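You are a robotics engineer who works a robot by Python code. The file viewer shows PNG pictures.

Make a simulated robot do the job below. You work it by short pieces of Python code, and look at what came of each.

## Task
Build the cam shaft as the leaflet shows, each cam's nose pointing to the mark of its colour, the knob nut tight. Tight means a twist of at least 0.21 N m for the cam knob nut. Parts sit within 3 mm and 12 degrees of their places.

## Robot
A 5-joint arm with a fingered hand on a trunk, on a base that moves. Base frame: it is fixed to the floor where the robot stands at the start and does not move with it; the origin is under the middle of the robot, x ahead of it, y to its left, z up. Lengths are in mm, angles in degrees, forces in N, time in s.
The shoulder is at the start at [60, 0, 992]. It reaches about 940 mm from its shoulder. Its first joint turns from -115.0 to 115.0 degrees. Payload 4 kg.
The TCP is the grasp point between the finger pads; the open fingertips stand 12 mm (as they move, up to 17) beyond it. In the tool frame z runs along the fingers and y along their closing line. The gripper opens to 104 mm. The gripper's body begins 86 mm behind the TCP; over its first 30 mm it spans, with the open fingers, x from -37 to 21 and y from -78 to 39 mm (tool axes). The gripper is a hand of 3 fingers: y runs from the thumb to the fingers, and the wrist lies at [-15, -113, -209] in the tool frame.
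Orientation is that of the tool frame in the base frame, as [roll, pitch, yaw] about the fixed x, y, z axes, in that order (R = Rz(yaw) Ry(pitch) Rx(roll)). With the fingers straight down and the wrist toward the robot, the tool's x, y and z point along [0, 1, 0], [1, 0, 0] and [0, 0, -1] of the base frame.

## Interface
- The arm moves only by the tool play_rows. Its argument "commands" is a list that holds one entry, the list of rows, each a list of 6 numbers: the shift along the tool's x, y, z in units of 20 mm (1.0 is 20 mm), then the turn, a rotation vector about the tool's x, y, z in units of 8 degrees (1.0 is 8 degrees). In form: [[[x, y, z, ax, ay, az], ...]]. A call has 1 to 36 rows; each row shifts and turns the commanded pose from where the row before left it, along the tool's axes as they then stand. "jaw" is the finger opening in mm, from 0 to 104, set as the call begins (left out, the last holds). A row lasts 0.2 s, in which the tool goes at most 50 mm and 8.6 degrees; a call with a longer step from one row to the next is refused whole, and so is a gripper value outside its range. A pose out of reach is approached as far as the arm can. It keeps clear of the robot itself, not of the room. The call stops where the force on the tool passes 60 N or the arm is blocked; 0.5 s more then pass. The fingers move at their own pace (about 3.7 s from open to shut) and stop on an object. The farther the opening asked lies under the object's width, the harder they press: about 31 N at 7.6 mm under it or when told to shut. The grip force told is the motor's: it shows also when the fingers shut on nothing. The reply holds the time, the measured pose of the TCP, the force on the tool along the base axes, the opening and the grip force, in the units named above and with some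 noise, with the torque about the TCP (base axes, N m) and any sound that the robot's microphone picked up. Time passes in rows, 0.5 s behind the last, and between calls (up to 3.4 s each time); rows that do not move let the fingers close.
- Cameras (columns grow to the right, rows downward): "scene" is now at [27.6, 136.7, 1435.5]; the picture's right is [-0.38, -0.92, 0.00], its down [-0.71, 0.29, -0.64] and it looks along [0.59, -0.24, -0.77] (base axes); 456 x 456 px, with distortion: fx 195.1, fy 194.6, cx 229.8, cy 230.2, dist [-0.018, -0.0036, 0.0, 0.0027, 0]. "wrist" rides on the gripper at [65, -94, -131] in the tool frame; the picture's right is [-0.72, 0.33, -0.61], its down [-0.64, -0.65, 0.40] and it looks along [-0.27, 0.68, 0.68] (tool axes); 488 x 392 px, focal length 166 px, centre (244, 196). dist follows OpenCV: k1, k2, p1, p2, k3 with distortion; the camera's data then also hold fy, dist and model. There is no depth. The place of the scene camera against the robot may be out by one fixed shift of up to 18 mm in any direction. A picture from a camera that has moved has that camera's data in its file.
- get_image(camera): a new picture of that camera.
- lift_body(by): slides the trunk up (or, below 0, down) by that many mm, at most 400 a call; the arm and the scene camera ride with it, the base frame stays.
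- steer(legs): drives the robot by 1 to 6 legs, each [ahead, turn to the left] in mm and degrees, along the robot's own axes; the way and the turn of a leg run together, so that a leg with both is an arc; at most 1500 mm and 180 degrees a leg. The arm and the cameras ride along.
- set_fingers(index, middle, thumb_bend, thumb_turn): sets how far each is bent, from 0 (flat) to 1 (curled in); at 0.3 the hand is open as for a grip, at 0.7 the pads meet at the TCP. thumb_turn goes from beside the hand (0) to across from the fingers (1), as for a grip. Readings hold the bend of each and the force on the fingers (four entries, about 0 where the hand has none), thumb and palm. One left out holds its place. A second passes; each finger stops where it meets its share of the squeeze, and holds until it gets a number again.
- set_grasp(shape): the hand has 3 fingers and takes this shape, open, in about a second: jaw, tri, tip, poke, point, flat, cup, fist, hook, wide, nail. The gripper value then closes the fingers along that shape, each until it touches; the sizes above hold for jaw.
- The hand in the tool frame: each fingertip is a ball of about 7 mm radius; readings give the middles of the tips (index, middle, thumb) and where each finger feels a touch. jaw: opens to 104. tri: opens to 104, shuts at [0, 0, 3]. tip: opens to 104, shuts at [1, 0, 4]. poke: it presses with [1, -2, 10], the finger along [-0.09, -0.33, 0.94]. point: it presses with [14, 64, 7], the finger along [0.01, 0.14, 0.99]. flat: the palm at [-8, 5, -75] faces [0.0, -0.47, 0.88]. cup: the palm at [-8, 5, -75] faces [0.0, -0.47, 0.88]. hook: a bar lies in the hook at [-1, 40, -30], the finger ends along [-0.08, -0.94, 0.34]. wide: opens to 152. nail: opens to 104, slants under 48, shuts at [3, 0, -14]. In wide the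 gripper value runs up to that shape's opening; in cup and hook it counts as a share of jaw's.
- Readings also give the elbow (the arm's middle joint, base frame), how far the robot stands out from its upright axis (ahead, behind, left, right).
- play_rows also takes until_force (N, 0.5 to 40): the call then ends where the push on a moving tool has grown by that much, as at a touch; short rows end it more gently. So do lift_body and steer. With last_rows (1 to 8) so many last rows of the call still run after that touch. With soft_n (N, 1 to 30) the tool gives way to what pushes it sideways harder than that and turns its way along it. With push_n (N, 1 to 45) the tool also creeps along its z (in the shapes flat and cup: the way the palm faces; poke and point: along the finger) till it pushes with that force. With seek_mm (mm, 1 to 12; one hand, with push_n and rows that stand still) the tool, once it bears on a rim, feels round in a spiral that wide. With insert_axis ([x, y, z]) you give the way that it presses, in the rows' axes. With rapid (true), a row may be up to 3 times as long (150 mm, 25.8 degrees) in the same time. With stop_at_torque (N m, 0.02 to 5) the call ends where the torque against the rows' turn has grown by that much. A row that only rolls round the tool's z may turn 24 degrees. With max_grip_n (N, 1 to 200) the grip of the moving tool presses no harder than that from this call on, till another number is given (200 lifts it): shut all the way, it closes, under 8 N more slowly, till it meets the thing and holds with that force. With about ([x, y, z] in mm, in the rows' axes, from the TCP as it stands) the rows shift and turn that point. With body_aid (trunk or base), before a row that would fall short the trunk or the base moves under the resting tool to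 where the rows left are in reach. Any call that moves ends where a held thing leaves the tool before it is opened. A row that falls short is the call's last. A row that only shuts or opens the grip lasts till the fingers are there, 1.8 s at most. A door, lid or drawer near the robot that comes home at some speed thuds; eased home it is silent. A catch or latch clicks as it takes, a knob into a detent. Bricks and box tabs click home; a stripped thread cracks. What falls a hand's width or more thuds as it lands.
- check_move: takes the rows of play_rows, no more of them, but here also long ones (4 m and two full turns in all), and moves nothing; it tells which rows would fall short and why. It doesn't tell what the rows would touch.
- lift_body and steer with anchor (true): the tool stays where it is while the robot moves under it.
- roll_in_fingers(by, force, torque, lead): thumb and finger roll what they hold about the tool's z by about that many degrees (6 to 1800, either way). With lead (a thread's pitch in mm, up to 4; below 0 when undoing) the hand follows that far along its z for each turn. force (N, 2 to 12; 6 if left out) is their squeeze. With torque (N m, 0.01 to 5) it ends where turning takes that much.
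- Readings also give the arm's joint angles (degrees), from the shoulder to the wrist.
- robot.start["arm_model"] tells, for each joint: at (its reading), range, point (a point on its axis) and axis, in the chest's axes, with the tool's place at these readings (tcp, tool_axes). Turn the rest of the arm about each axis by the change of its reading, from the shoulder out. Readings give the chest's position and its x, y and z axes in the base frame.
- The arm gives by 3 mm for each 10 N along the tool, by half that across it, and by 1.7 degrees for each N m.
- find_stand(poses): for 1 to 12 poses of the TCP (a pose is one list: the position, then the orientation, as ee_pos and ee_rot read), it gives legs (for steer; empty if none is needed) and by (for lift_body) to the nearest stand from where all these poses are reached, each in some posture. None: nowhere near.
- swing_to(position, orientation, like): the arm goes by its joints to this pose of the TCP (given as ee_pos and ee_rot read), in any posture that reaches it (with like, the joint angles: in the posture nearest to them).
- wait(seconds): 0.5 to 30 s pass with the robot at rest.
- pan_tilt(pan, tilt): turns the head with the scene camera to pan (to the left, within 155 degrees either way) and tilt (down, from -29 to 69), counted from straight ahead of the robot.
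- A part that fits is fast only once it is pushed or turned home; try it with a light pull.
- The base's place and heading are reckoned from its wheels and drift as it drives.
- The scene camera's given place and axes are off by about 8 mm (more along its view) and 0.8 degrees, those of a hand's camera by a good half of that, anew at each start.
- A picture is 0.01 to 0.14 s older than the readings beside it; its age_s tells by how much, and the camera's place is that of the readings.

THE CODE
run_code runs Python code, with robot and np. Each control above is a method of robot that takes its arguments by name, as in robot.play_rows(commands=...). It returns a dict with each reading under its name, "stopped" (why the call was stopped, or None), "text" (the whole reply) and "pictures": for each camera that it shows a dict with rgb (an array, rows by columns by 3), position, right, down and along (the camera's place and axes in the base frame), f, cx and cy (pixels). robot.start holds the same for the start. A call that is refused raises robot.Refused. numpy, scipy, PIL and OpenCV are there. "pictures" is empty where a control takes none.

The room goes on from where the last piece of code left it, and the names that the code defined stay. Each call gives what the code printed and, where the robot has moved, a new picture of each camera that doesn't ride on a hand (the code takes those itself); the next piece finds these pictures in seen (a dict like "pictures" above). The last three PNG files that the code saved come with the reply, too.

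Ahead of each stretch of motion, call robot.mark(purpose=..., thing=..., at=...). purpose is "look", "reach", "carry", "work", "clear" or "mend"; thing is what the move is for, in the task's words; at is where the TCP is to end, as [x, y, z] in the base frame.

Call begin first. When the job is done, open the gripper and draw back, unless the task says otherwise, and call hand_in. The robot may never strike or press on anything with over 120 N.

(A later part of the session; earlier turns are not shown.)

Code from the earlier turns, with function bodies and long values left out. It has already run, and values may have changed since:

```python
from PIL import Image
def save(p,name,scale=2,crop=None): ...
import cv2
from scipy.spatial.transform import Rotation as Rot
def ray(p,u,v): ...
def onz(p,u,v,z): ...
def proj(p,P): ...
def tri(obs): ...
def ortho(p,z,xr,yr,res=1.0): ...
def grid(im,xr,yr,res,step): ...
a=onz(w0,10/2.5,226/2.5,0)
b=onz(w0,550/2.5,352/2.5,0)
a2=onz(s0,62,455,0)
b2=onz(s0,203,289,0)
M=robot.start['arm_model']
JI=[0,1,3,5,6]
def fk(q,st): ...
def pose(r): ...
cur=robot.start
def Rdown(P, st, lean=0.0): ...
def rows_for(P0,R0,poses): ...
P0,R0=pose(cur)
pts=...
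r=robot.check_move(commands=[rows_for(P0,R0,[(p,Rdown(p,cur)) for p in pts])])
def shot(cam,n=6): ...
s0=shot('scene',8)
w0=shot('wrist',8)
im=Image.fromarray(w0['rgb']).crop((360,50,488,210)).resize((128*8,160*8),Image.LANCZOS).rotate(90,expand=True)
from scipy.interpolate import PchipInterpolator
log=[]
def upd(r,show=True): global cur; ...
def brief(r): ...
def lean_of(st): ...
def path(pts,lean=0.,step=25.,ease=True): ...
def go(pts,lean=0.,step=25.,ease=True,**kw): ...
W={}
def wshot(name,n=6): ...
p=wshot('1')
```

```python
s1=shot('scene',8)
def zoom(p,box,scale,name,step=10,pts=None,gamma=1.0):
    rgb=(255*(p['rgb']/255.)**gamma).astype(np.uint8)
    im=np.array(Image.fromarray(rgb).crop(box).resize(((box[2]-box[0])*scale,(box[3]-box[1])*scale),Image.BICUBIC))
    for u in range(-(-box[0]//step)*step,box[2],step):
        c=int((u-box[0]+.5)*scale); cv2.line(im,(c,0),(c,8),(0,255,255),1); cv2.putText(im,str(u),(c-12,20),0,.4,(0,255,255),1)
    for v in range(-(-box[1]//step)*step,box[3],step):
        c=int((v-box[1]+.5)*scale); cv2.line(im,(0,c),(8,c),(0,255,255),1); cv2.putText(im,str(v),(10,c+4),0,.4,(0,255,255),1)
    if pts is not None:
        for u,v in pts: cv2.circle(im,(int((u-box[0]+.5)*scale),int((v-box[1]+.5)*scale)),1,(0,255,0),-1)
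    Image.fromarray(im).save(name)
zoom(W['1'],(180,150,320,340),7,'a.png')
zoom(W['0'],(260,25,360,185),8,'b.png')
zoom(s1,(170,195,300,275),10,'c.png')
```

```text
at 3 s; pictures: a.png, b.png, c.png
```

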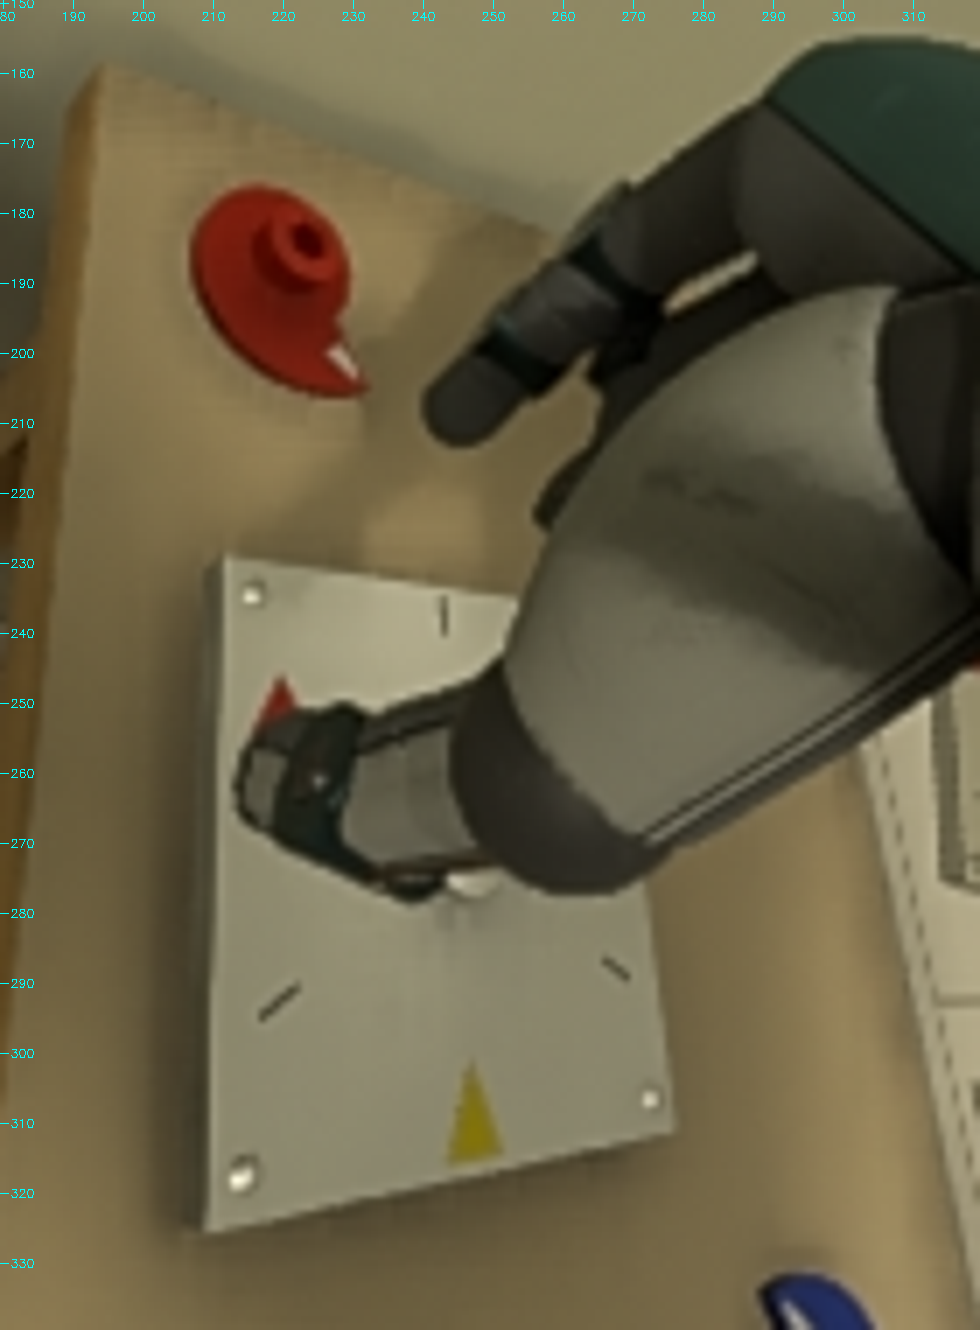

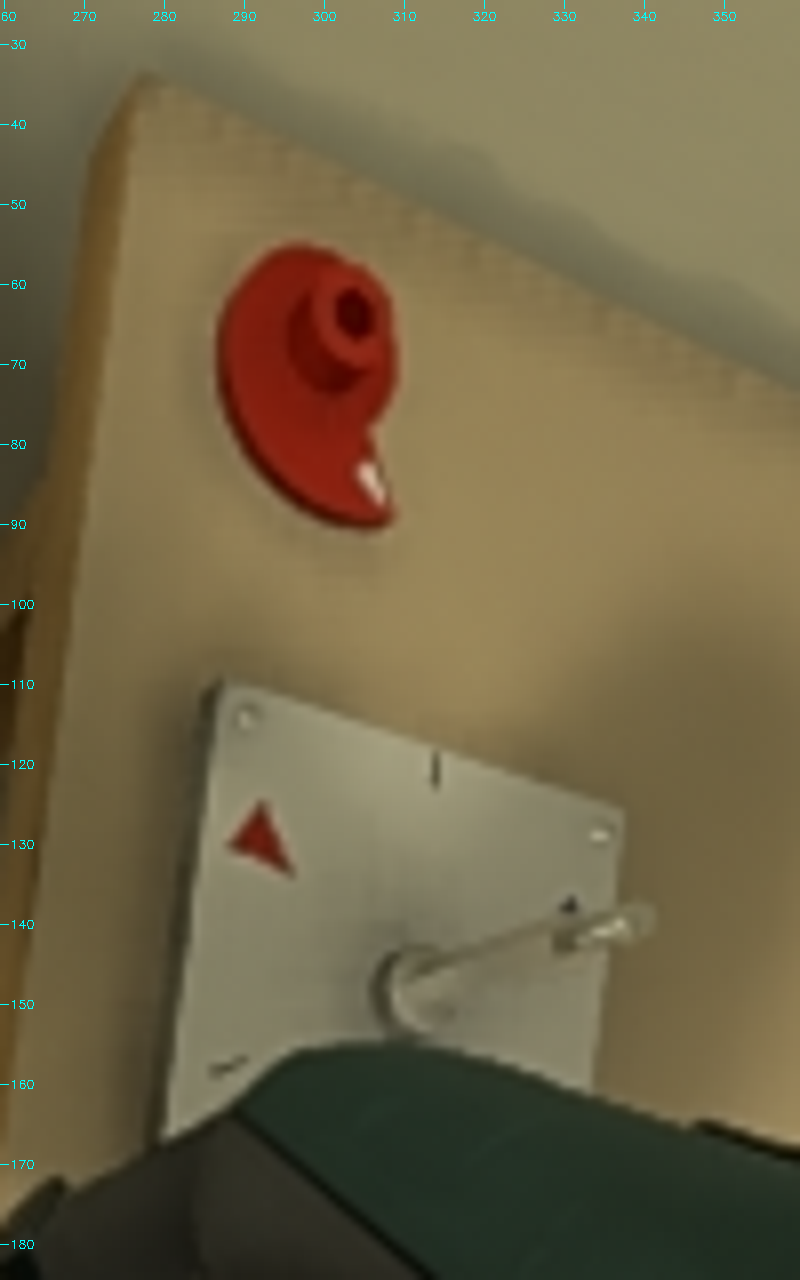

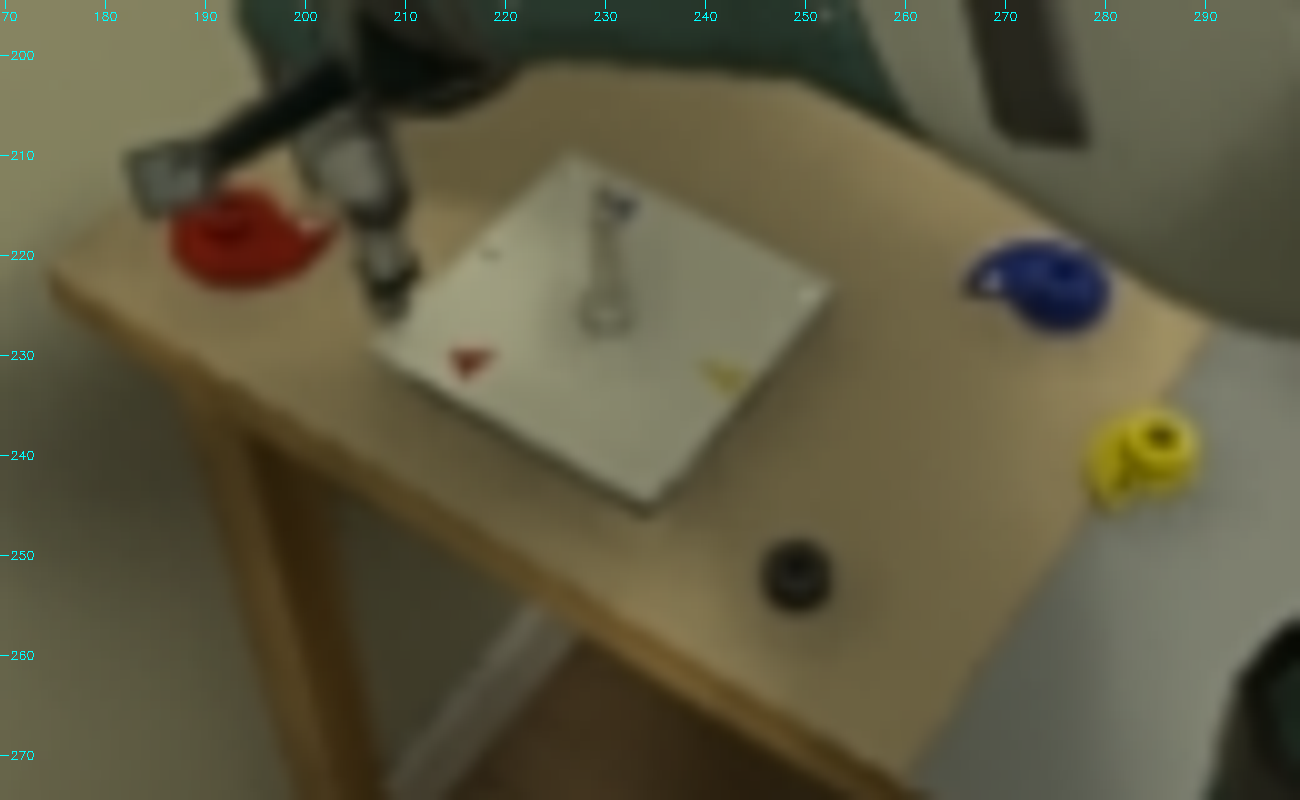

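```python
def Z(box,sc): return lambda x,y:(box[0]+x/sc-.5,box[1]+y/sc-.5)
z1=Z((180,150),7); z0=Z((260,25),8)
OBS={'corner':{'0':z0(143,72),'1':z1(103,63)},
'redhole':{'0':z0(353,313),'1':z1(306,241)},
'rednose':{'0':z0(397,516),'1':z1(369,386)},
'sFL':{'0':z0(248,716),'1':z1(253,594)},
'cFL':{'0':z0(224,680),'1':z1(225,553)},
'tL':{'0':z0(436,770),'1':z1(444,616)},
'tF':{'0':z0(228,1067),'1':z1(279,1003)},
'rm1':{'0':z0(263,799),'1':z1(281,675)},
}
for k,o in OBS.items(): 
    P,e=tri([(W[n],*uv) for n,uv in o.items()]); print(k,P.round(1),np.round(e,1))
P,R=pose(cur); print(cur['fingertips'],proj(W['1'],P+np.array(cur['fingertips'])@R.T), z1(461,408))
for n in W:
    P,R=pose(W[n]['st']); print(R.T@(W[n]['position']-P),R.T@W[n]['right'],R.T@W[n]['down'],R.T@W[n]['along'])
zoom(W['1'],(280,290,420,392),9,'a.png')
```

```text
corner [657.7 153.6 798.8] [0.2 0.2]
redhole [647.5  73.8 815.2] [0. 0.]
rednose [635.   28.  801.1] [0.1 0.1]
sFL [548.7  26.  811. ] [0.3 0.3]
cFL [557.8  35.7 801.6] [0.4 0.4]
tL [579.4 -23.  815.7] [0. 0.]
tF [476.7 -30.9 809.7] [0. 0.]
rm1 [537.1   8.2 809.9] [0. 0.]
[[-0.6, 33.1, 3.7], [-8.5, -4.1, -47.2], [-0.8, -34.3, 3.2]] [[248.85450185 208.11042328]
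 [280.80992148 223.85828605]
 [226.33315508 260.89906425]] (245.35714285714286, 207.78571428571428)
[  65.6981546   -93.94511488 -132.71894315] [-0.71912116  0.32650419 -0.61343276] [-0.64083874 -0.65317728  0.40335539] [-0.26900044  0.68318195  0.67892336]
[  65.06178193  -92.78967901 -131.1       ] [-0.71956748  0.32641429 -0.613     ] [-0.64035077 -0.65326643  0.4038    ] [-0.26868394  0.68310727  0.6791    ]
at 3 s; pictures: a.png
```

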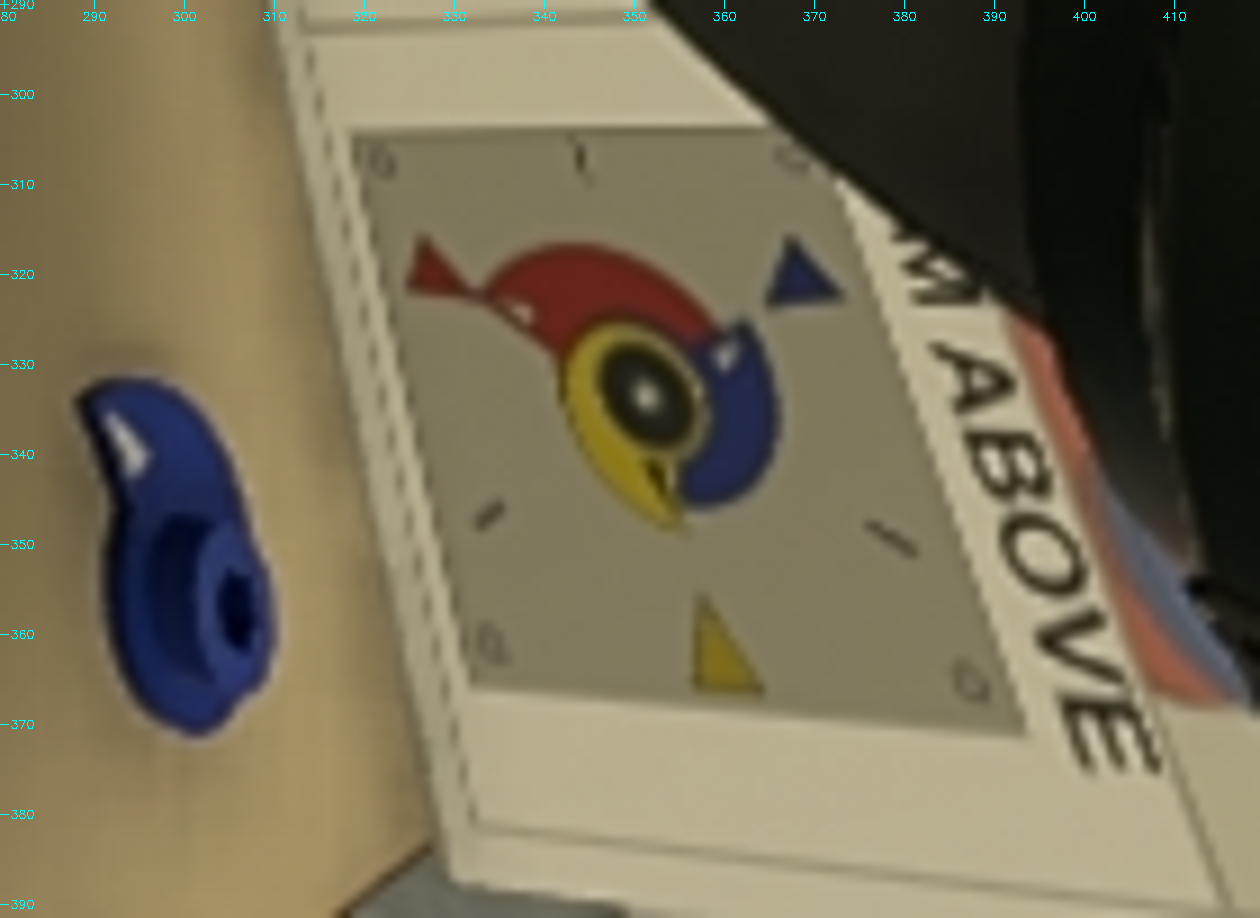

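```python
go([[600,64,880]],0,step=30)
p=wshot('2'); save(p,'w.png',2.5)
zoom(p,(180,140,300,280),8,'a.png'); zoom(p,(200,260,370,392),7,'b.png')
```

```text
t 5.0 P [601.4, 65.5, 880.4] rot [-179.9, 0.0, 95.1] F [-0.8, 0.7, 0.3] T [-0.01, -0.06, -0.02] w 51.6 ff 0.2 stop None
at 5 s; pictures: scene, w.png, a.png, b.png
```

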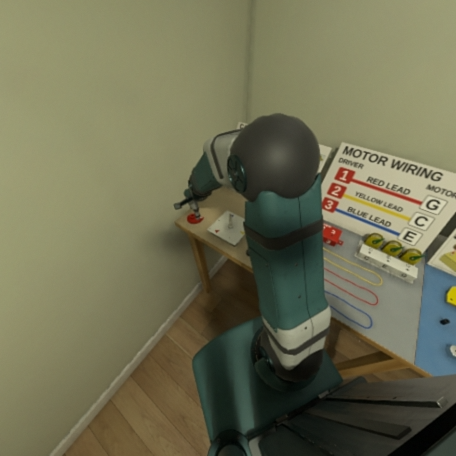

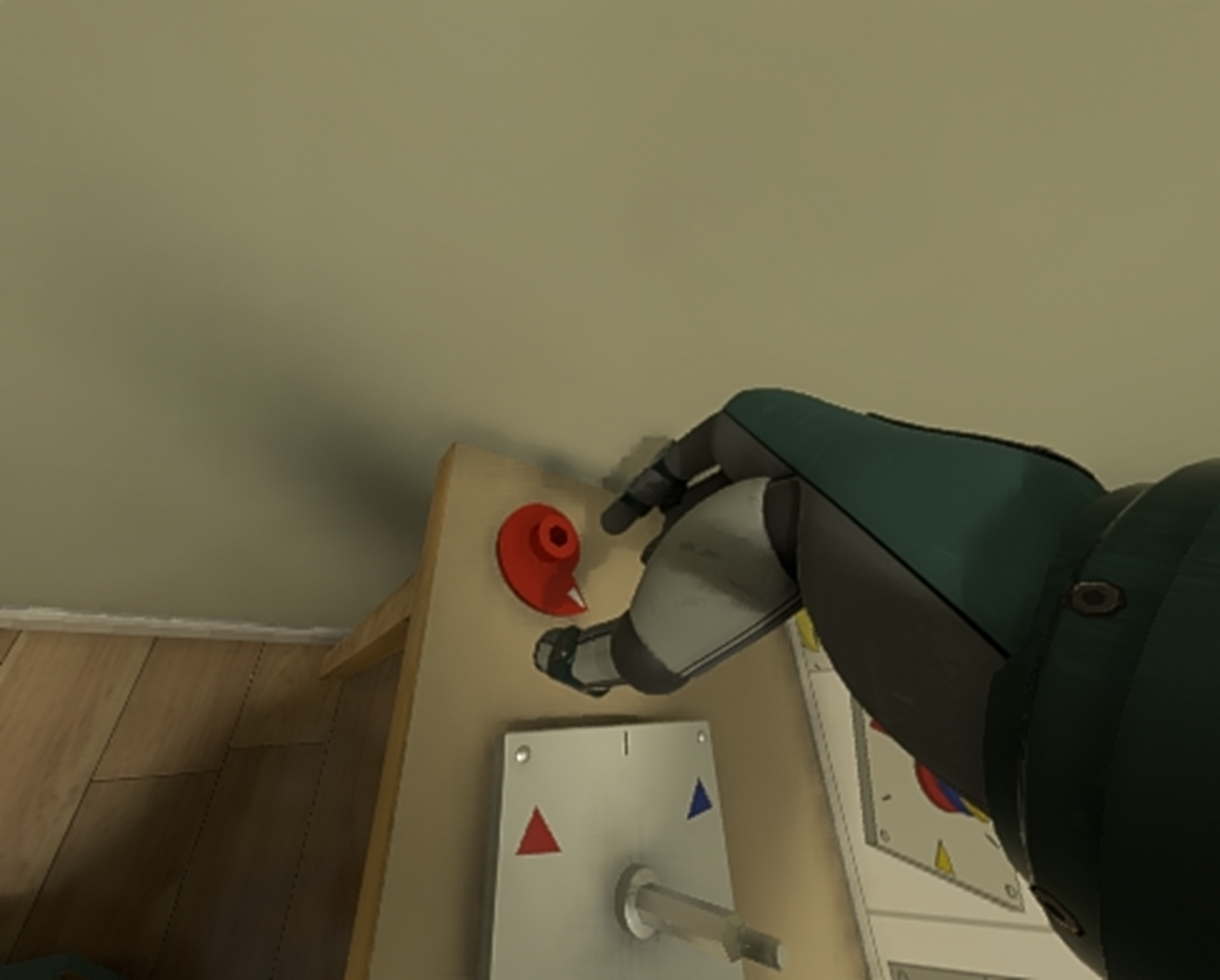

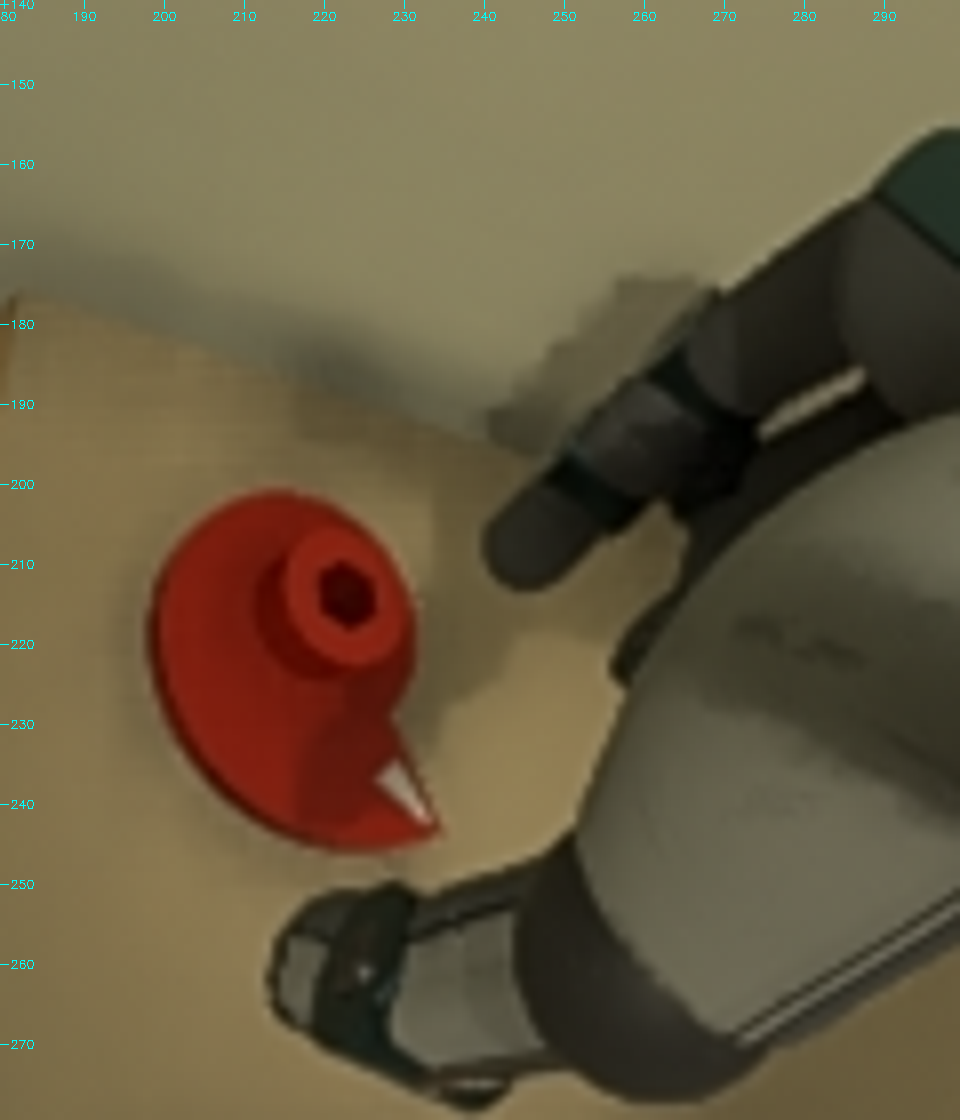

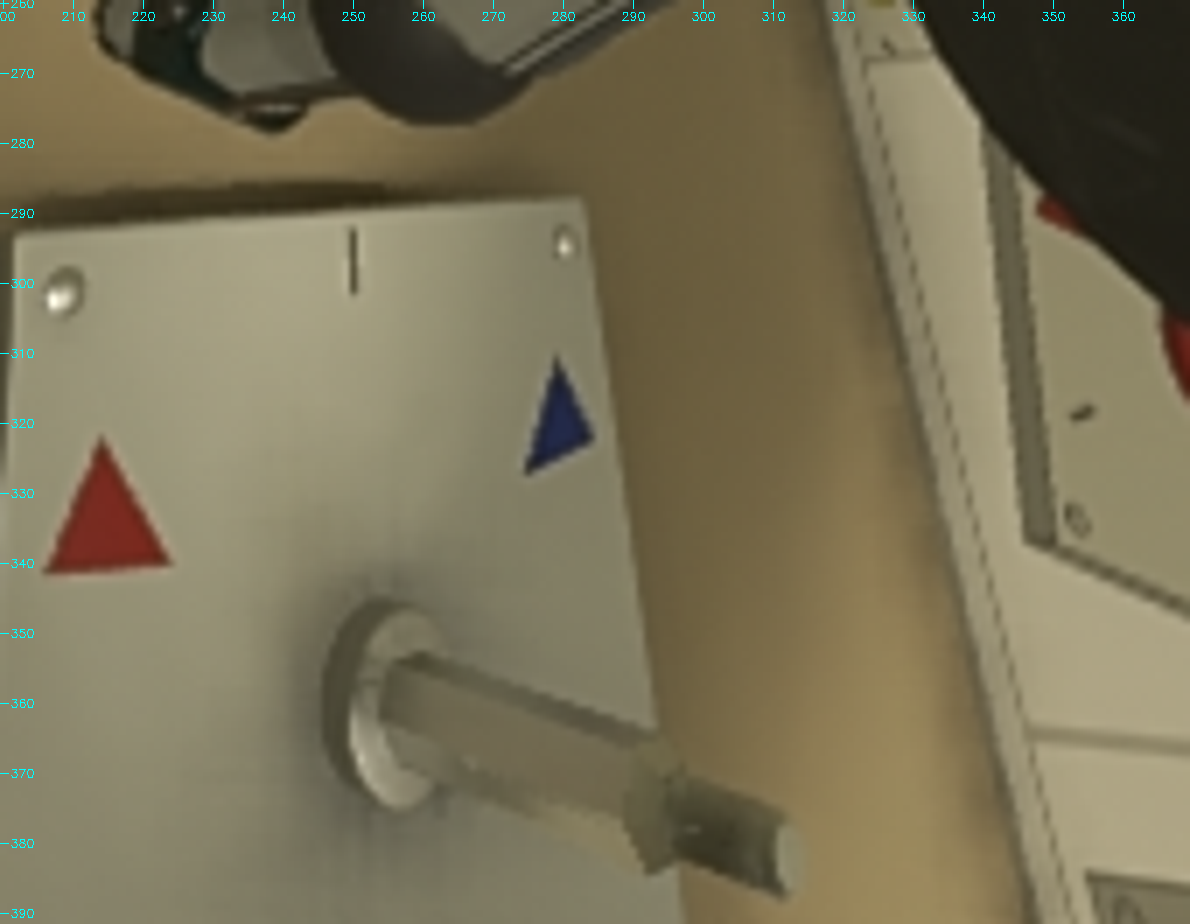

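```python
from scipy.optimize import least_squares
za=Z((180,140),8); zb=Z((200,260),7)
def add(k,n,uv): OBS.setdefault(k,{})[n]=uv
add('corner','2',za(17,292)); add('redhole','2',za(347,594)); add('rednose','2',za(441,829))
add('sFL','2',zb(65,292)); add('cFL','2',zb(14,236)); add('tL','2',zb(353,261)); add('rm1','2',zb(102,435))
add('rm2','2',zb(44,573)); add('rm3','2',zb(174,565)); add('rm2','0',z0(227,847)); add('rm3','0',z0(296,880))
add('sBL','2',zb(565,242)); add('sBL','0',z0(601,832)); add('cBL','2',zb(582,198)); add('cBL','0',z0(626,808))
add('bm1','2',zb(557,355)); add('bm2','2',zb(594,437)); add('bm3','2',zb(525,475)); add('bm1','0',z0(571,895))
add('tip','2',zb(789,858)); add('tip','0',z0(643,917))
add('ym3','1',z1(472,1059)); add('ym1','1',z1(446,1166)); add('ym2','1',z1(504,1156)); add('tB','1',z1(616,969))
add('cFR','1',z1(207,1233)); add('cBR','1',z1(677,1131)); add('sFR','1',z1(243,1175)); add('sBR','1',z1(651,1098))
OBS['cFL']['0']=z0(223,681)
def Rcam(p): return np.array([p['right'],p['down'],p['along']]).T
Rtc=np.array([[-0.7193,0.3265,-0.6132],[-0.6406,-0.6532,0.4036],[-0.2688,0.6831,0.679]]).T
Rtc=Rot.from_matrix(Rtc).as_matrix(); ptc=np.array([65.,-94,-131])
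def fix(p,c):
    q=dict(p); R=Rcam(p); Rt=R@Rtc.T
    q['position']=p['position']+Rt@c[:3]; R2=R@Rot.from_rotvec(np.radians(c[3:6])).as_matrix()
    q['right'],q['down'],q['along']=R2.T; return q
def toolcam(c): return fix({'position':ptc,'right':Rtc[:,0],'down':Rtc[:,1],'along':Rtc[:,2],'f':166.,'cx':244.,'cy':196.},c)
def tcp_of(p):
    Rt=Rcam(p)@Rtc.T; return p['position']-Rt@ptc,Rt
TOOLOBS=[([0.3,33.1,3.7],(245.4,207.7))]
flat=['cFL','tL','tF','rm1','rm2','rm3','cBL','bm1','bm2','bm3','ym1','ym2','ym3','tB','cFR','cBR']
def ba(verbose=True):
    keys=[k for k in OBS if len(OBS[k])>1 or k in flat]
    X0=[onz(W[list(OBS[k])[-1]],*list(OBS[k].values())[-1],875 if k=='tip' else 810) for k in keys]
    def res(x):
        c=x[:6];zp=x[6];X=x[7:].reshape(-1,3);F={n:fix(W[n],c) for n in W};r=list(c[:3]/3.)+list(c[3:]/.4)
        for k,P in zip(keys,X):
            for n,uv in OBS[k].items(): r+=list((proj(F[n],P)[0]-uv)/.3)
            if k in flat: r.append((P[2]-zp)/.1)
        for P,uv in TOOLOBS: r+=list((proj(toolcam(c),np.array(P))[0]-uv)/.5)
        return np.array(r)
    s=least_squares(res,np.r_[np.zeros(6),810,np.ravel(X0)],loss='soft_l1')
    sd=np.sqrt(np.diag(np.linalg.inv(s.jac.T@s.jac)))
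    PT=dict(zip(keys,s.x[7:].reshape(-1,3)))
    print('cal',s.x[:7].round(2),'sd',sd[:7].round(2),'rms',np.sqrt(np.mean(s.fun**2)))
    if verbose:
        for i,k in enumerate(keys): print(k,PT[k].round(1),sd[7+3*i:10+3*i].round(1),[ (n,(proj(fix(W[n],s.x[:6]),PT[k])[0]-uv).round(1).tolist()) for n,uv in OBS[k].items()])
    return s.x[:6],PT
cal,PT=ba()
for n in W: print(tcp_of(W[n])[0].round(1),W[n]['st']['ee_pos'],fk(W[n]['st']['joint angles'],W[n]['st'])[0].round(1),W[n]['st']['fingertips'])
```

```text
cal [-2.5500e+00  7.8000e-01 -2.6800e+00  2.9000e-01 -4.0000e-02 -4.0000e-02
  8.1527e+02] sd [0.92 0.57 1.04 0.2  0.13 0.07 1.42] rms 0.49390347521032474
corner [658.7 152.8 803.4] [3.1 1.  3.9] [('0', [-0.2, -0.0]), ('1', [0.1, -0.2]), ('2', [0.1, 0.1])]
redhole [646.8  72.9 821.5] [2.2 1.  2.7] [('0', [0.1, 0.0]), ('1', [0.2, -0.0]), ('2', [-0.2, -0.0])]
rednose [632.   28.5 809.5] [1.7 1.2 2.3] [('0', [-0.1, -0.1]), ('1', [-0.1, 0.1]), ('2', [0.2, -0.0])]
sFL [550.1  25.2 815.5] [1.  1.  1.7] [('0', [-0.0, 0.1]), ('1', [0.2, -0.2]), ('2', [-0.1, 0.0])]
cFL [552.2  37.2 815.3] [1.  0.9 1.4] [('0', [-0.1, -0.6]), ('1', [-0.3, 0.5]), ('2', [0.3, -0.0])]
tL [583.8 -25.5 815.3] [1.1 1.1 1.4] [('0', [-0.1, 0.7]), ('1', [-0.2, -0.1]), ('2', [0.2, -0.1])]
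tF [478.  -31.  815.3] [1.1 1.  1.4] [('0', [0.1, 0.1]), ('1', [-0.1, -0.0])]
rm1 [538.    7.9 815.3] [1.  0.9 1.4] [('0', [0.0, 0.0]), ('1', [-0.1, -0.1]), ('2', [0.1, 0.1])]
rm2 [520.5   7.2 815.3] [1.  0.9 1.4] [('2', [-0.0, -0.0]), ('0', [0.0, 0.1])]
rm3 [530.1 -13.  815.3] [1.  1.  1.4] [('2', [-0.0, 0.1]), ('0', [0.1, -0.2])]
sBL [616.4 -76.3 814.9] [1.4 1.5 1.8] [('2', [-0.0, 0.0]), ('0', [0.0, -0.0])]
cBL [627.5 -78.  815.3] [1.3 1.3 1.4] [('2', [0.0, -0.1]), ('0', [-0.1, 0.2])]
bm1 [595.6 -80.8 815.3] [1.1 1.3 1.4] [('2', [-0.1, 0.1]), ('0', [0.3, -0.2])]
bm2 [587.9 -95.6 815.3] [1.1 1.5 1.4] [('2', [-0.0, 0.0])]
bm3 [573.6 -79.6 815.3] [1.1 1.4 1.4] [('2', [0.0, -0.0])]
tip [532.1 -58.7 891.4] [0.9 1.2 1.3] [('2', [-0.1, 0.0]), ('0', [0.1, -0.0])]
ym3 [494.2 -84.7 815.3] [1.2 1.3 1.4] [('1', [-0.0, -0.0])]
ym1 [472.3 -87.5 815.3] [1.2 1.2 1.4] [('1', [-0.0, -0.0])]
ym2 [ 481.4 -102.3  815.3] [1.2 1.3 1.4] [('1', [-0.0, -0.0])]
tB [ 536.  -119.7  815.3] [1.4 1.5 1.4] [('1', [0.0, 0.0])]
cFR [437.1 -38.5 815.3] [1.1 1.  1.4] [('1', [-0.0, 0.0])]
cBR [ 512.1 -153.9  815.3] [1.3 1.6 1.4] [('1', [-0.0, -0.0])]
[297.6  15.1 958.1] [296.5, 14.4, 956.7] [296.5  15.1 957.7] [[6.7, 58.0, 3.4], [-11.4, 59.6, 4.5], [0.2, -59.0, 2.0]]
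[499.4  45.4 940.9] [498.2, 45.2, 940.8] [498.2  45.4 940.6] [[-0.6, 33.1, 3.7], [-8.5, -4.1, -47.2], [-0.8, -34.3, 3.2]]
[601.6  64.6 881.2] [601.4, 65.5, 880.4] [600.7  64.8 880.2] [[-0.6, 33.1, 3.7], [-8.5, -4.1, -47.2], [-0.8, -34.3, 3.2]]
at 5 s; pictures: none, as the robot has not moved
```

```python
np.set_printoptions(suppress=True,precision=2)
def circ(c,r,z,n=40,a0=0): 
    a=np.radians(a0)+np.arange(n)*2*np.pi/n; return np.stack([c[0]+r*np.cos(a),c[1]+r*np.sin(a),np.full(n,z)],1)
def hexa(c,af,z,a0,k=4):
    V=circ(c,af/np.sqrt(3),z,6,a0); return np.concatenate([[V[i]+(V[(i+1)%6]-V[i])*t/k for t in range(k)] for i in range(6)])
F2=fix(W['2'],cal); SH=np.array([532.2,-58.4])
pts=np.concatenate([circ(SH,11,815.3),circ(SH,11,819.3),hexa(SH,10,819.3,33),hexa(SH,10,874,33),circ(SH,4,879,16),circ(SH,4,891,16)])
zoom(F2,(240,335,325,392),14,'a.png',pts=proj(F2,pts))
def top(p,z,c,h=55,res=.125,name='b.png',gamma=.7,step=10):
    xr,yr=(c[0]-h,c[0]+h),(c[1]-h,c[1]+h); im=(255*(ortho(p,z,xr,yr,res)/255.)**gamma).astype(np.uint8)
    Image.fromarray(grid(im,xr,yr,res,step)).save(name); return lambda u,v:np.array([xr[1]-v*res,yr[1]-u*res])
T=top(F2,822,(645,65))
rc=onz(F2,*OBS['redhole']['2'],822)
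pts=np.concatenate([circ(rc,12,822),circ(rc,12,808)])
zoom(F2,(190,195,245,250),18,'c.png',pts=proj(F2,pts),gamma=.7)
```

```text
at 5 s; pictures: a.png, b.png, c.png
```

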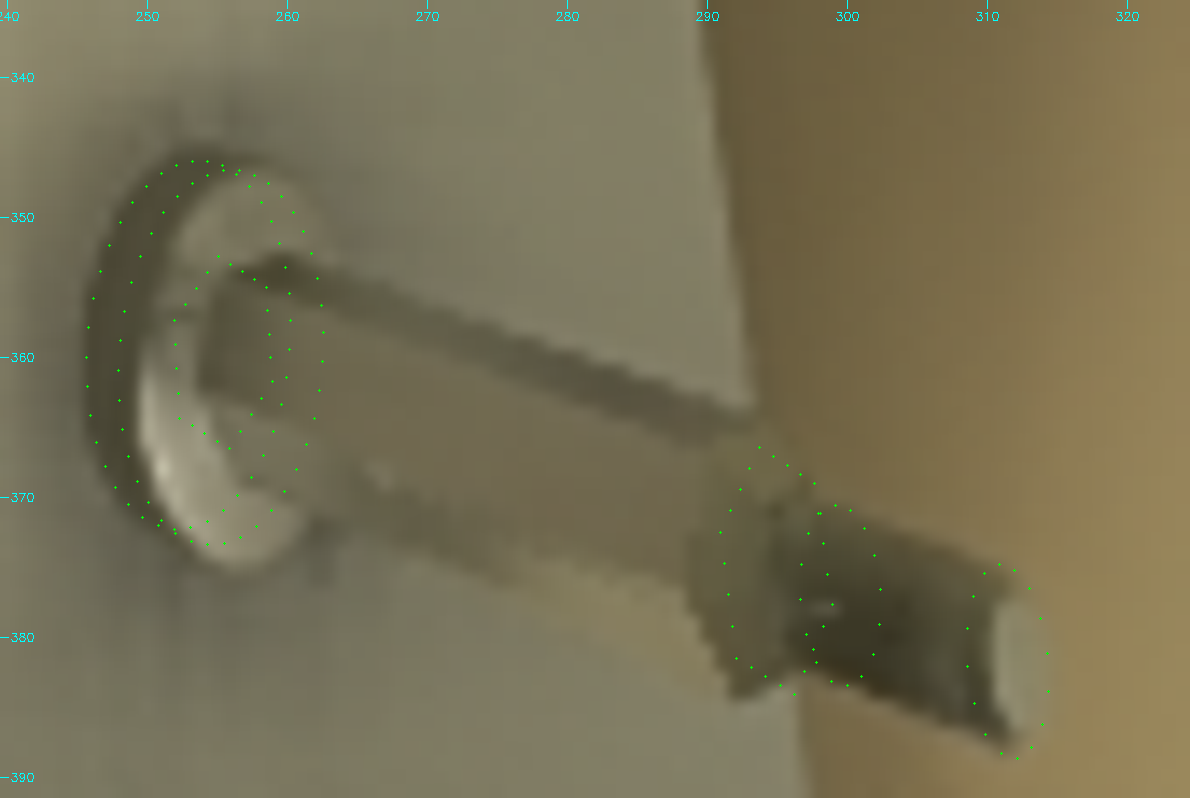

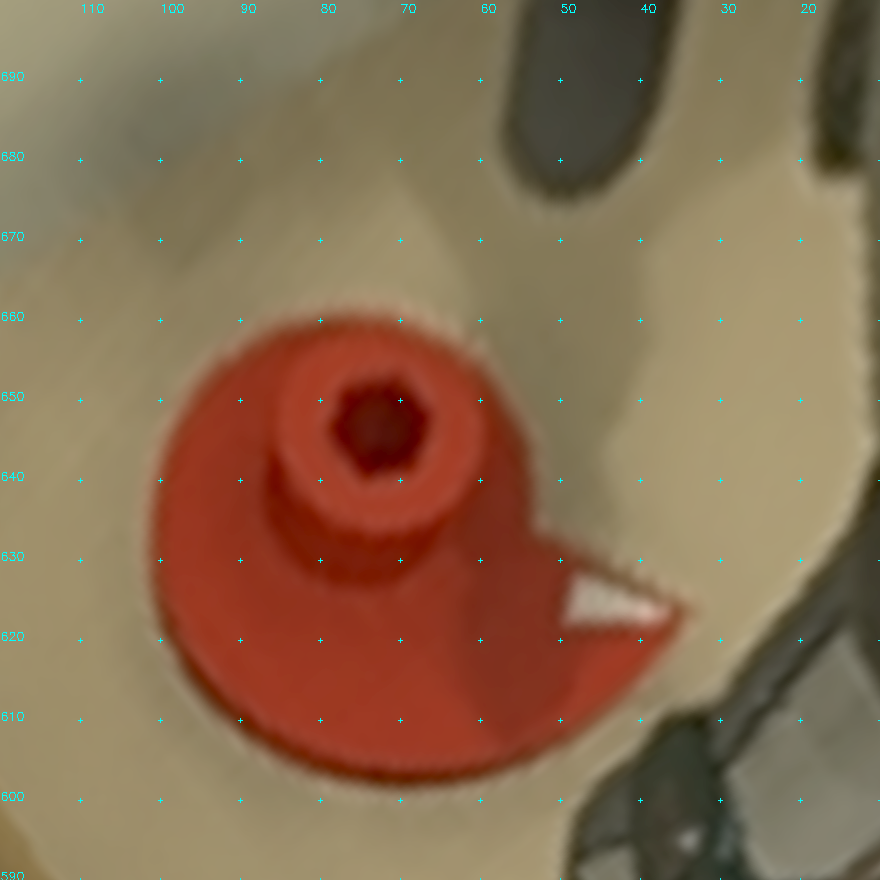

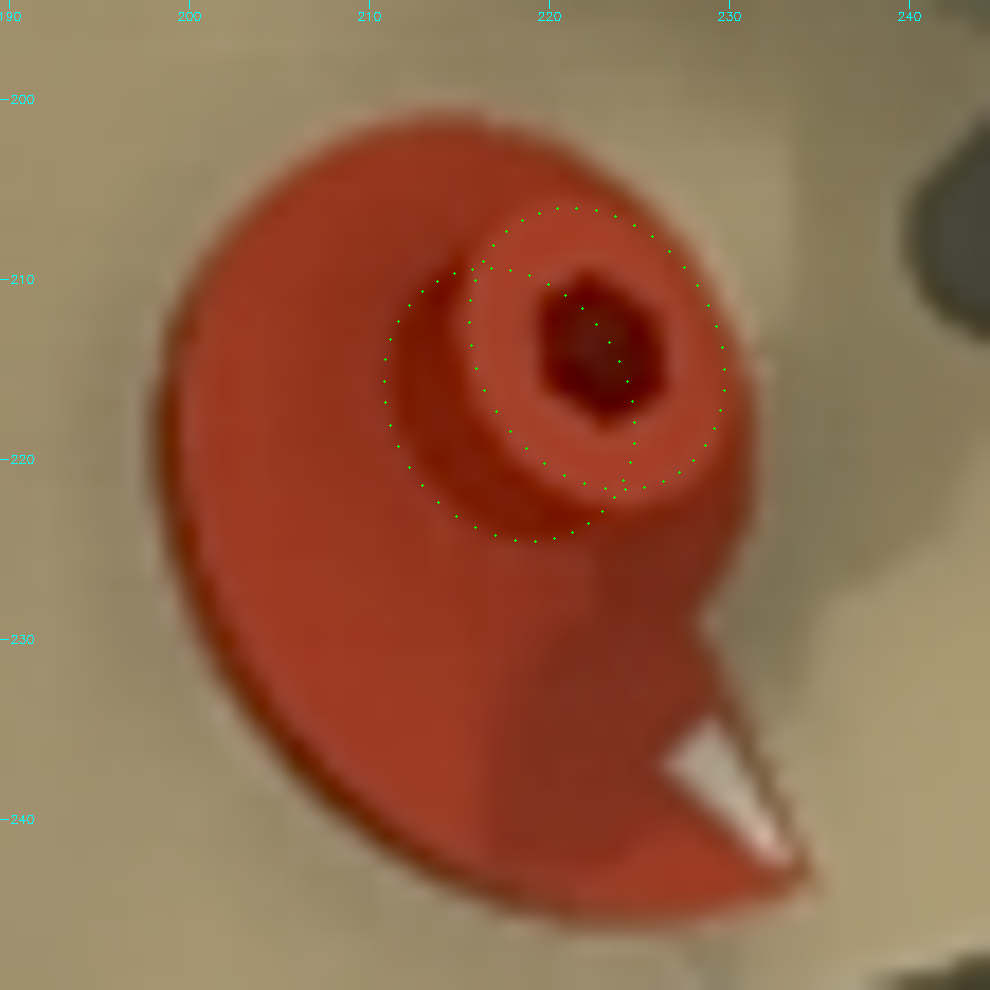

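```python
go([[635,70.5,853],[646.5,73.3,833]],0,step=22,jaw=40)
p=wshot('3'); print(cur['fingertips'],tcp_of(p)[0])
F=fix(p,cal); rc=PT['redhole']; P,R=tcp_of(p)
pts=np.concatenate([circ(rc,13,rc[2]),P+np.array(cur['fingertips'])@R.T])
save(p,'w.png',2.5); zoom(F,(190,190,270,280),12,'a.png',pts=proj(F,pts),gamma=.7); zoom(p,(170,290,340,392),7,'b.png')
```

```text
t 6.4 P [647.0, 75.1, 831.7] rot [180.0, 0.0, 95.8] F [-0.1, 0.6, -0.2] T [-0.02, 0.02, 0.0] w 41.1 ff 0.0 stop None
[[0.2, 26.7, 4.2], [-8.5, -4.1, -47.2], [0.8, -28.3, 3.7]] [646.64  73.19 832.85]
at 6 s; pictures: scene, w.png, a.png, b.png
```

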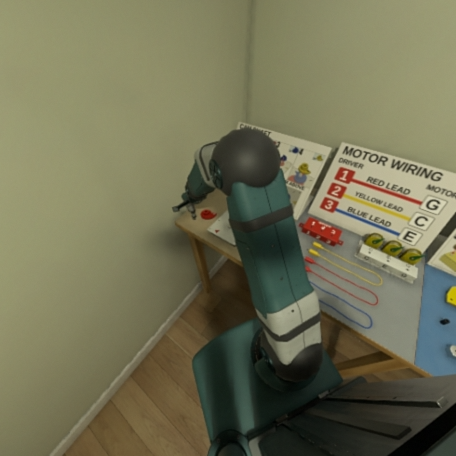

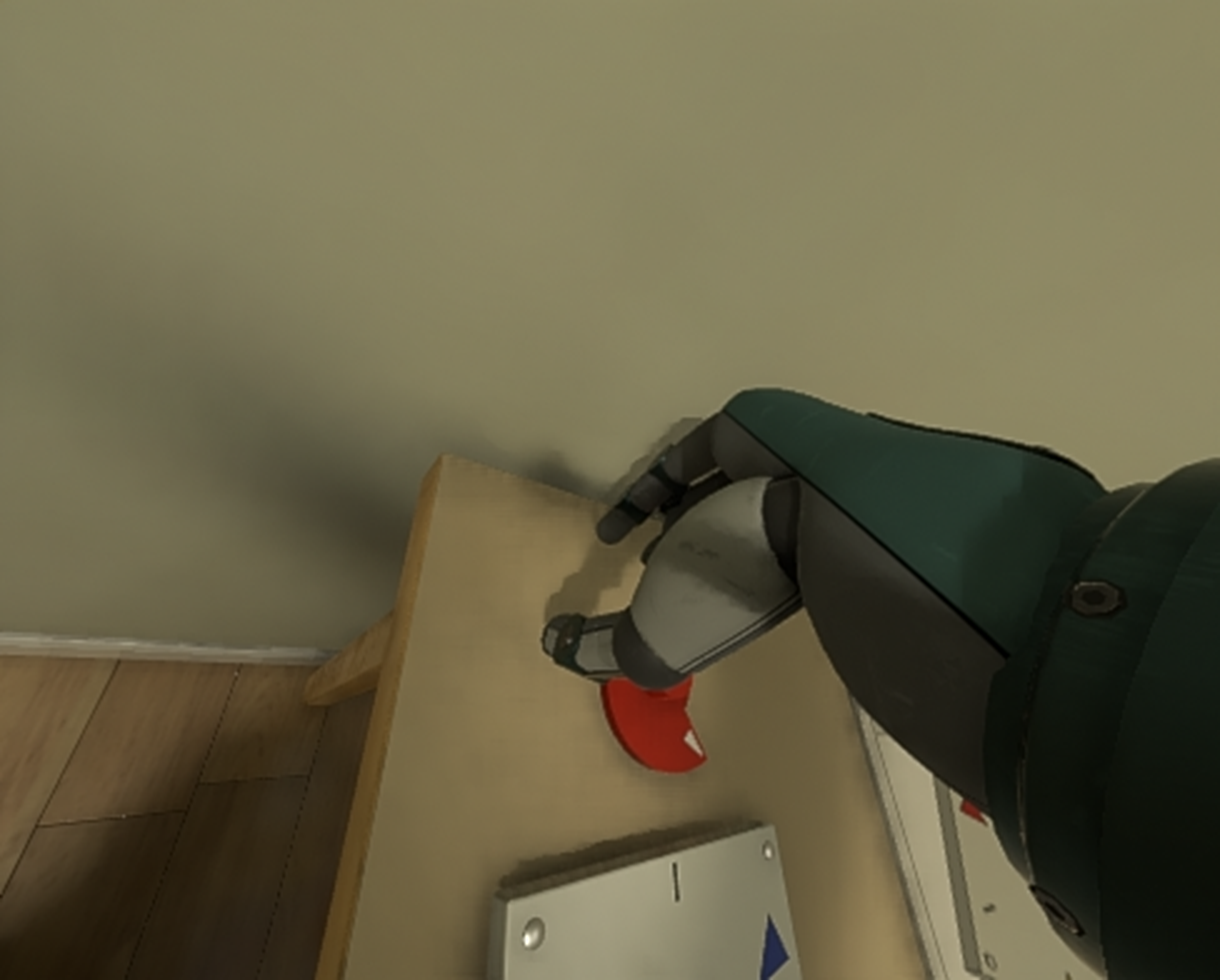

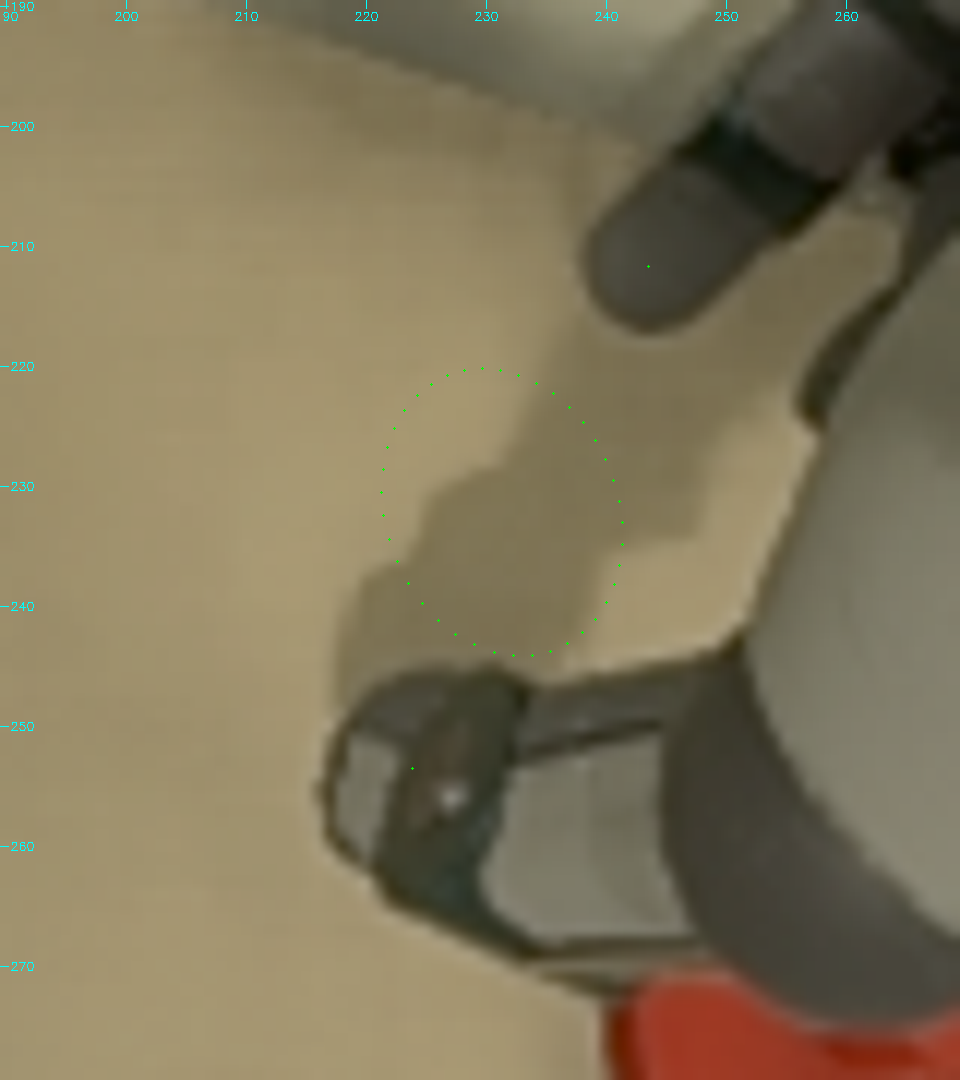

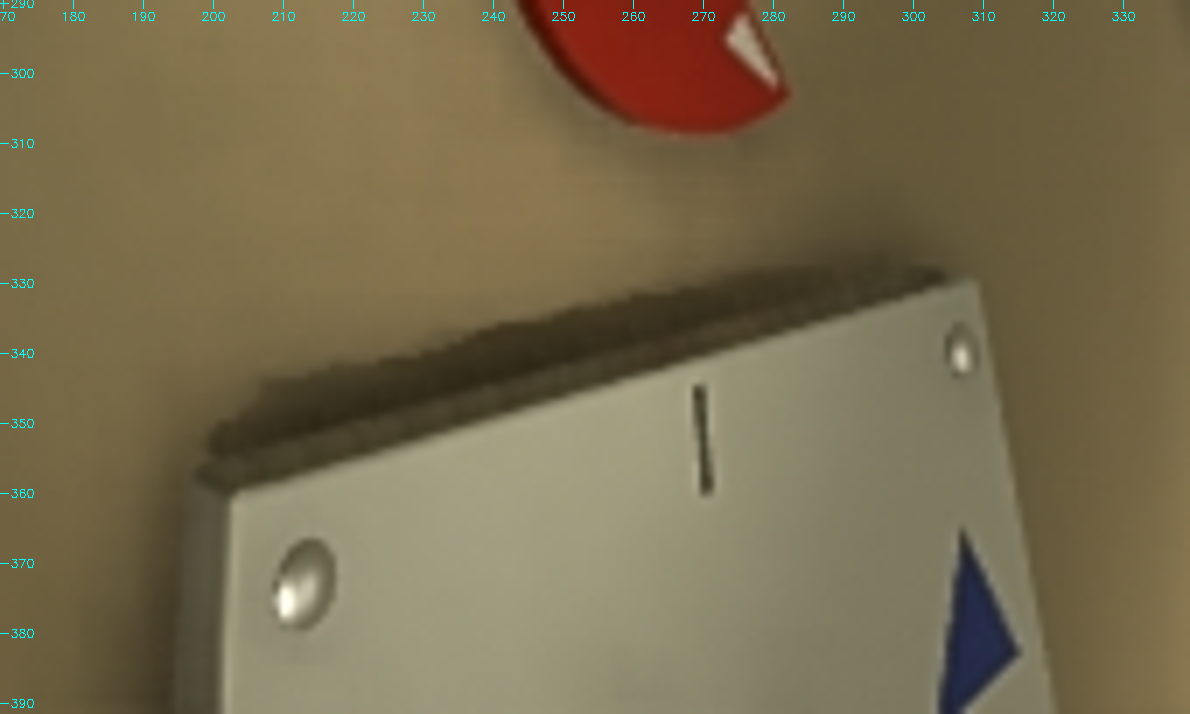

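```python
print(log[-1]['text'])
zb=Z((170,290),7)
for k,uv in {'cFL':(231,495),'sFL':(305,584),'tL':(703,439),'sBL':(961,350),'cBL':(976,278),'bm1':(961,526),'bm2':(1021,652)}.items(): add(k,'3',zb(*uv))
TOOLOBS.append(([0.3,26.9,4.0],(243.6,211.6)))
cal,PT=ba()
p=wshot('3b'); F=fix(p,cal); s=shot('scene',6)
T=top(F,809.5,(650,20),h=70,res=.15,name='a.png'); T2=top(fix(W['2'],cal),809.5,(645,65),h=70,res=.15,name='b.png')
zoom(s,(165,175,265,255),10,'c.png')
```

```text
time: 6.4
ee_pos: [647.0, 75.1, 831.7]
ee_rot: [180.0, 0.0, 95.8]
force: [-0.1, 0.6, -0.2]
ft_torque: [-0.02, 0.02, 0.0]
grip_width: 41.1
finger_force: 0.0
shape: tip
bend: [0.55, 0.93, 0.54, 1.0]
finger forces: [0.0, 0.0, 0.0, 0.1, 0.0, 0.0]
fingertips: [[0.2, 26.7, 4.2], [-8.5, -4.1, -47.2], [0.8, -28.3, 3.7]]
joint angles: [-5.6, 30.1, 0.0, 105.3, 0.0, 7.7, -0.2]
elbow: [260.9, 21.8, 1264.4]
joints allow a turn about the tool's z of: [0.0, 0.0]
trunk travel left (down, up): [-505.0, 485.0]
robot x, y, heading: [5.6, 0.3, -0.2]
stands out: [698.0, 286.0, 326.0, 326.0]
chest position: [-0.4, 0.5, 992.9]
chest axes: [[1.0, 0.0, -0.0001], [0.0, 1.0, -0.0001], [0.0001, 0.0001, 1.0]]
head pan, tilt: [-22.5, 50.3]
cal [ -2.27   0.42  -3.7    0.24  -0.12  -0.07 816.75] sd [0.75 0.44 0.85 0.17 0.1  0.07 0.94] rms 0.5465623829503915
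corner [657.7 153.1 804.5] [2.8 0.8 3.5] [('0', [-0.2, 0.0]), ('1', [0.2, -0.2]), ('2', [0.0, 0.1])]
redhole [645.8  73.3 822.6] [2.  0.8 2.4] [('0', [0.1, 0.1]), ('1', [0.2, -0.1]), ('2', [-0.3, 0.0])]
rednose [631.   29.  810.6] [1.5 0.9 1.9] [('0', [-0.1, -0.0]), ('1', [-0.0, 0.0]), ('2', [0.1, -0.0])]
sFL [549.   25.8 817.4] [0.7 0.7 1. ] [('0', [0.0, 0.1]), ('1', [0.3, -0.3]), ('2', [-0.1, 0.2]), ('3', [-0.0, -0.1])]
cFL [551.3  37.8 816.7] [0.7 0.6 0.9] [('0', [-0.2, -0.7]), ('1', [-0.2, 0.4]), ('2', [0.2, -0.0]), ('3', [0.0, 0.0])]
tL [582.5 -24.7 816.8] [0.8 0.8 0.9] [('0', [-0.2, 0.8]), ('1', [-0.2, -0.1]), ('2', [0.0, 0.2]), ('3', [0.1, -0.2])]
tF [477.2 -30.3 816.8] [0.9 0.8 0.9] [('0', [0.1, 0.2]), ('1', [-0.1, -0.1])]
rm1 [537.1   8.5 816.7] [0.8 0.7 0.9] [('0', [0.1, 0.0]), ('1', [-0.0, -0.3]), ('2', [0.0, 0.1])]
rm2 [519.7   7.7 816.8] [0.8 0.6 0.9] [('2', [-0.0, -0.0]), ('0', [0.0, 0.0])]
rm3 [529.4 -12.4 816.7] [0.8 0.7 0.9] [('2', [-0.0, 0.1]), ('0', [0.2, -0.2])]
sBL [615.1 -75.3 816.4] [0.9 1.1 1.2] [('2', [-0.1, 0.1]), ('0', [-0.0, -0.0]), ('3', [0.1, -0.1])]
cBL [626.1 -76.8 816.8] [0.8 1.  0.9] [('2', [-0.1, -0.0]), ('0', [-0.2, 0.1]), ('3', [0.1, -0.0])]
bm1 [594.6 -79.5 816.7] [0.8 1.  0.9] [('2', [-0.3, -0.0]), ('0', [0.2, -0.4]), ('3', [0.2, 0.1])]
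bm2 [586.6 -95.2 816.8] [0.8 1.2 0.9] [('2', [0.2, 0.5]), ('3', [-0.2, -0.2])]
bm3 [572.7 -78.8 816.7] [0.9 1.  0.9] [('2', [0.0, -0.0])]
tip [531.5 -58.  892.6] [0.7 1.  1.1] [('2', [-0.1, 0.0]), ('0', [0.2, -0.0])]
ym3 [493.2 -83.9 816.7] [1.  1.  0.9] [('1', [0.0, -0.0])]
ym1 [471.4 -86.8 816.7] [1.  1.  0.9] [('1', [0.0, -0.0])]
ym2 [ 480.5 -101.5  816.7] [1.  1.  0.9] [('1', [0.0, -0.0])]
tB [ 534.8 -118.7  816.7] [1.1 1.2 0.9] [('1', [0.0, -0.0])]
cFR [436.3 -38.  816.7] [0.9 0.8 0.9] [('1', [0.0, -0.0])]
cBR [ 511.1 -152.9  816.7] [1.1 1.3 0.9] [('1', [0.0, -0.0])]
at 6 s; pictures: a.png, b.png, c.png
```

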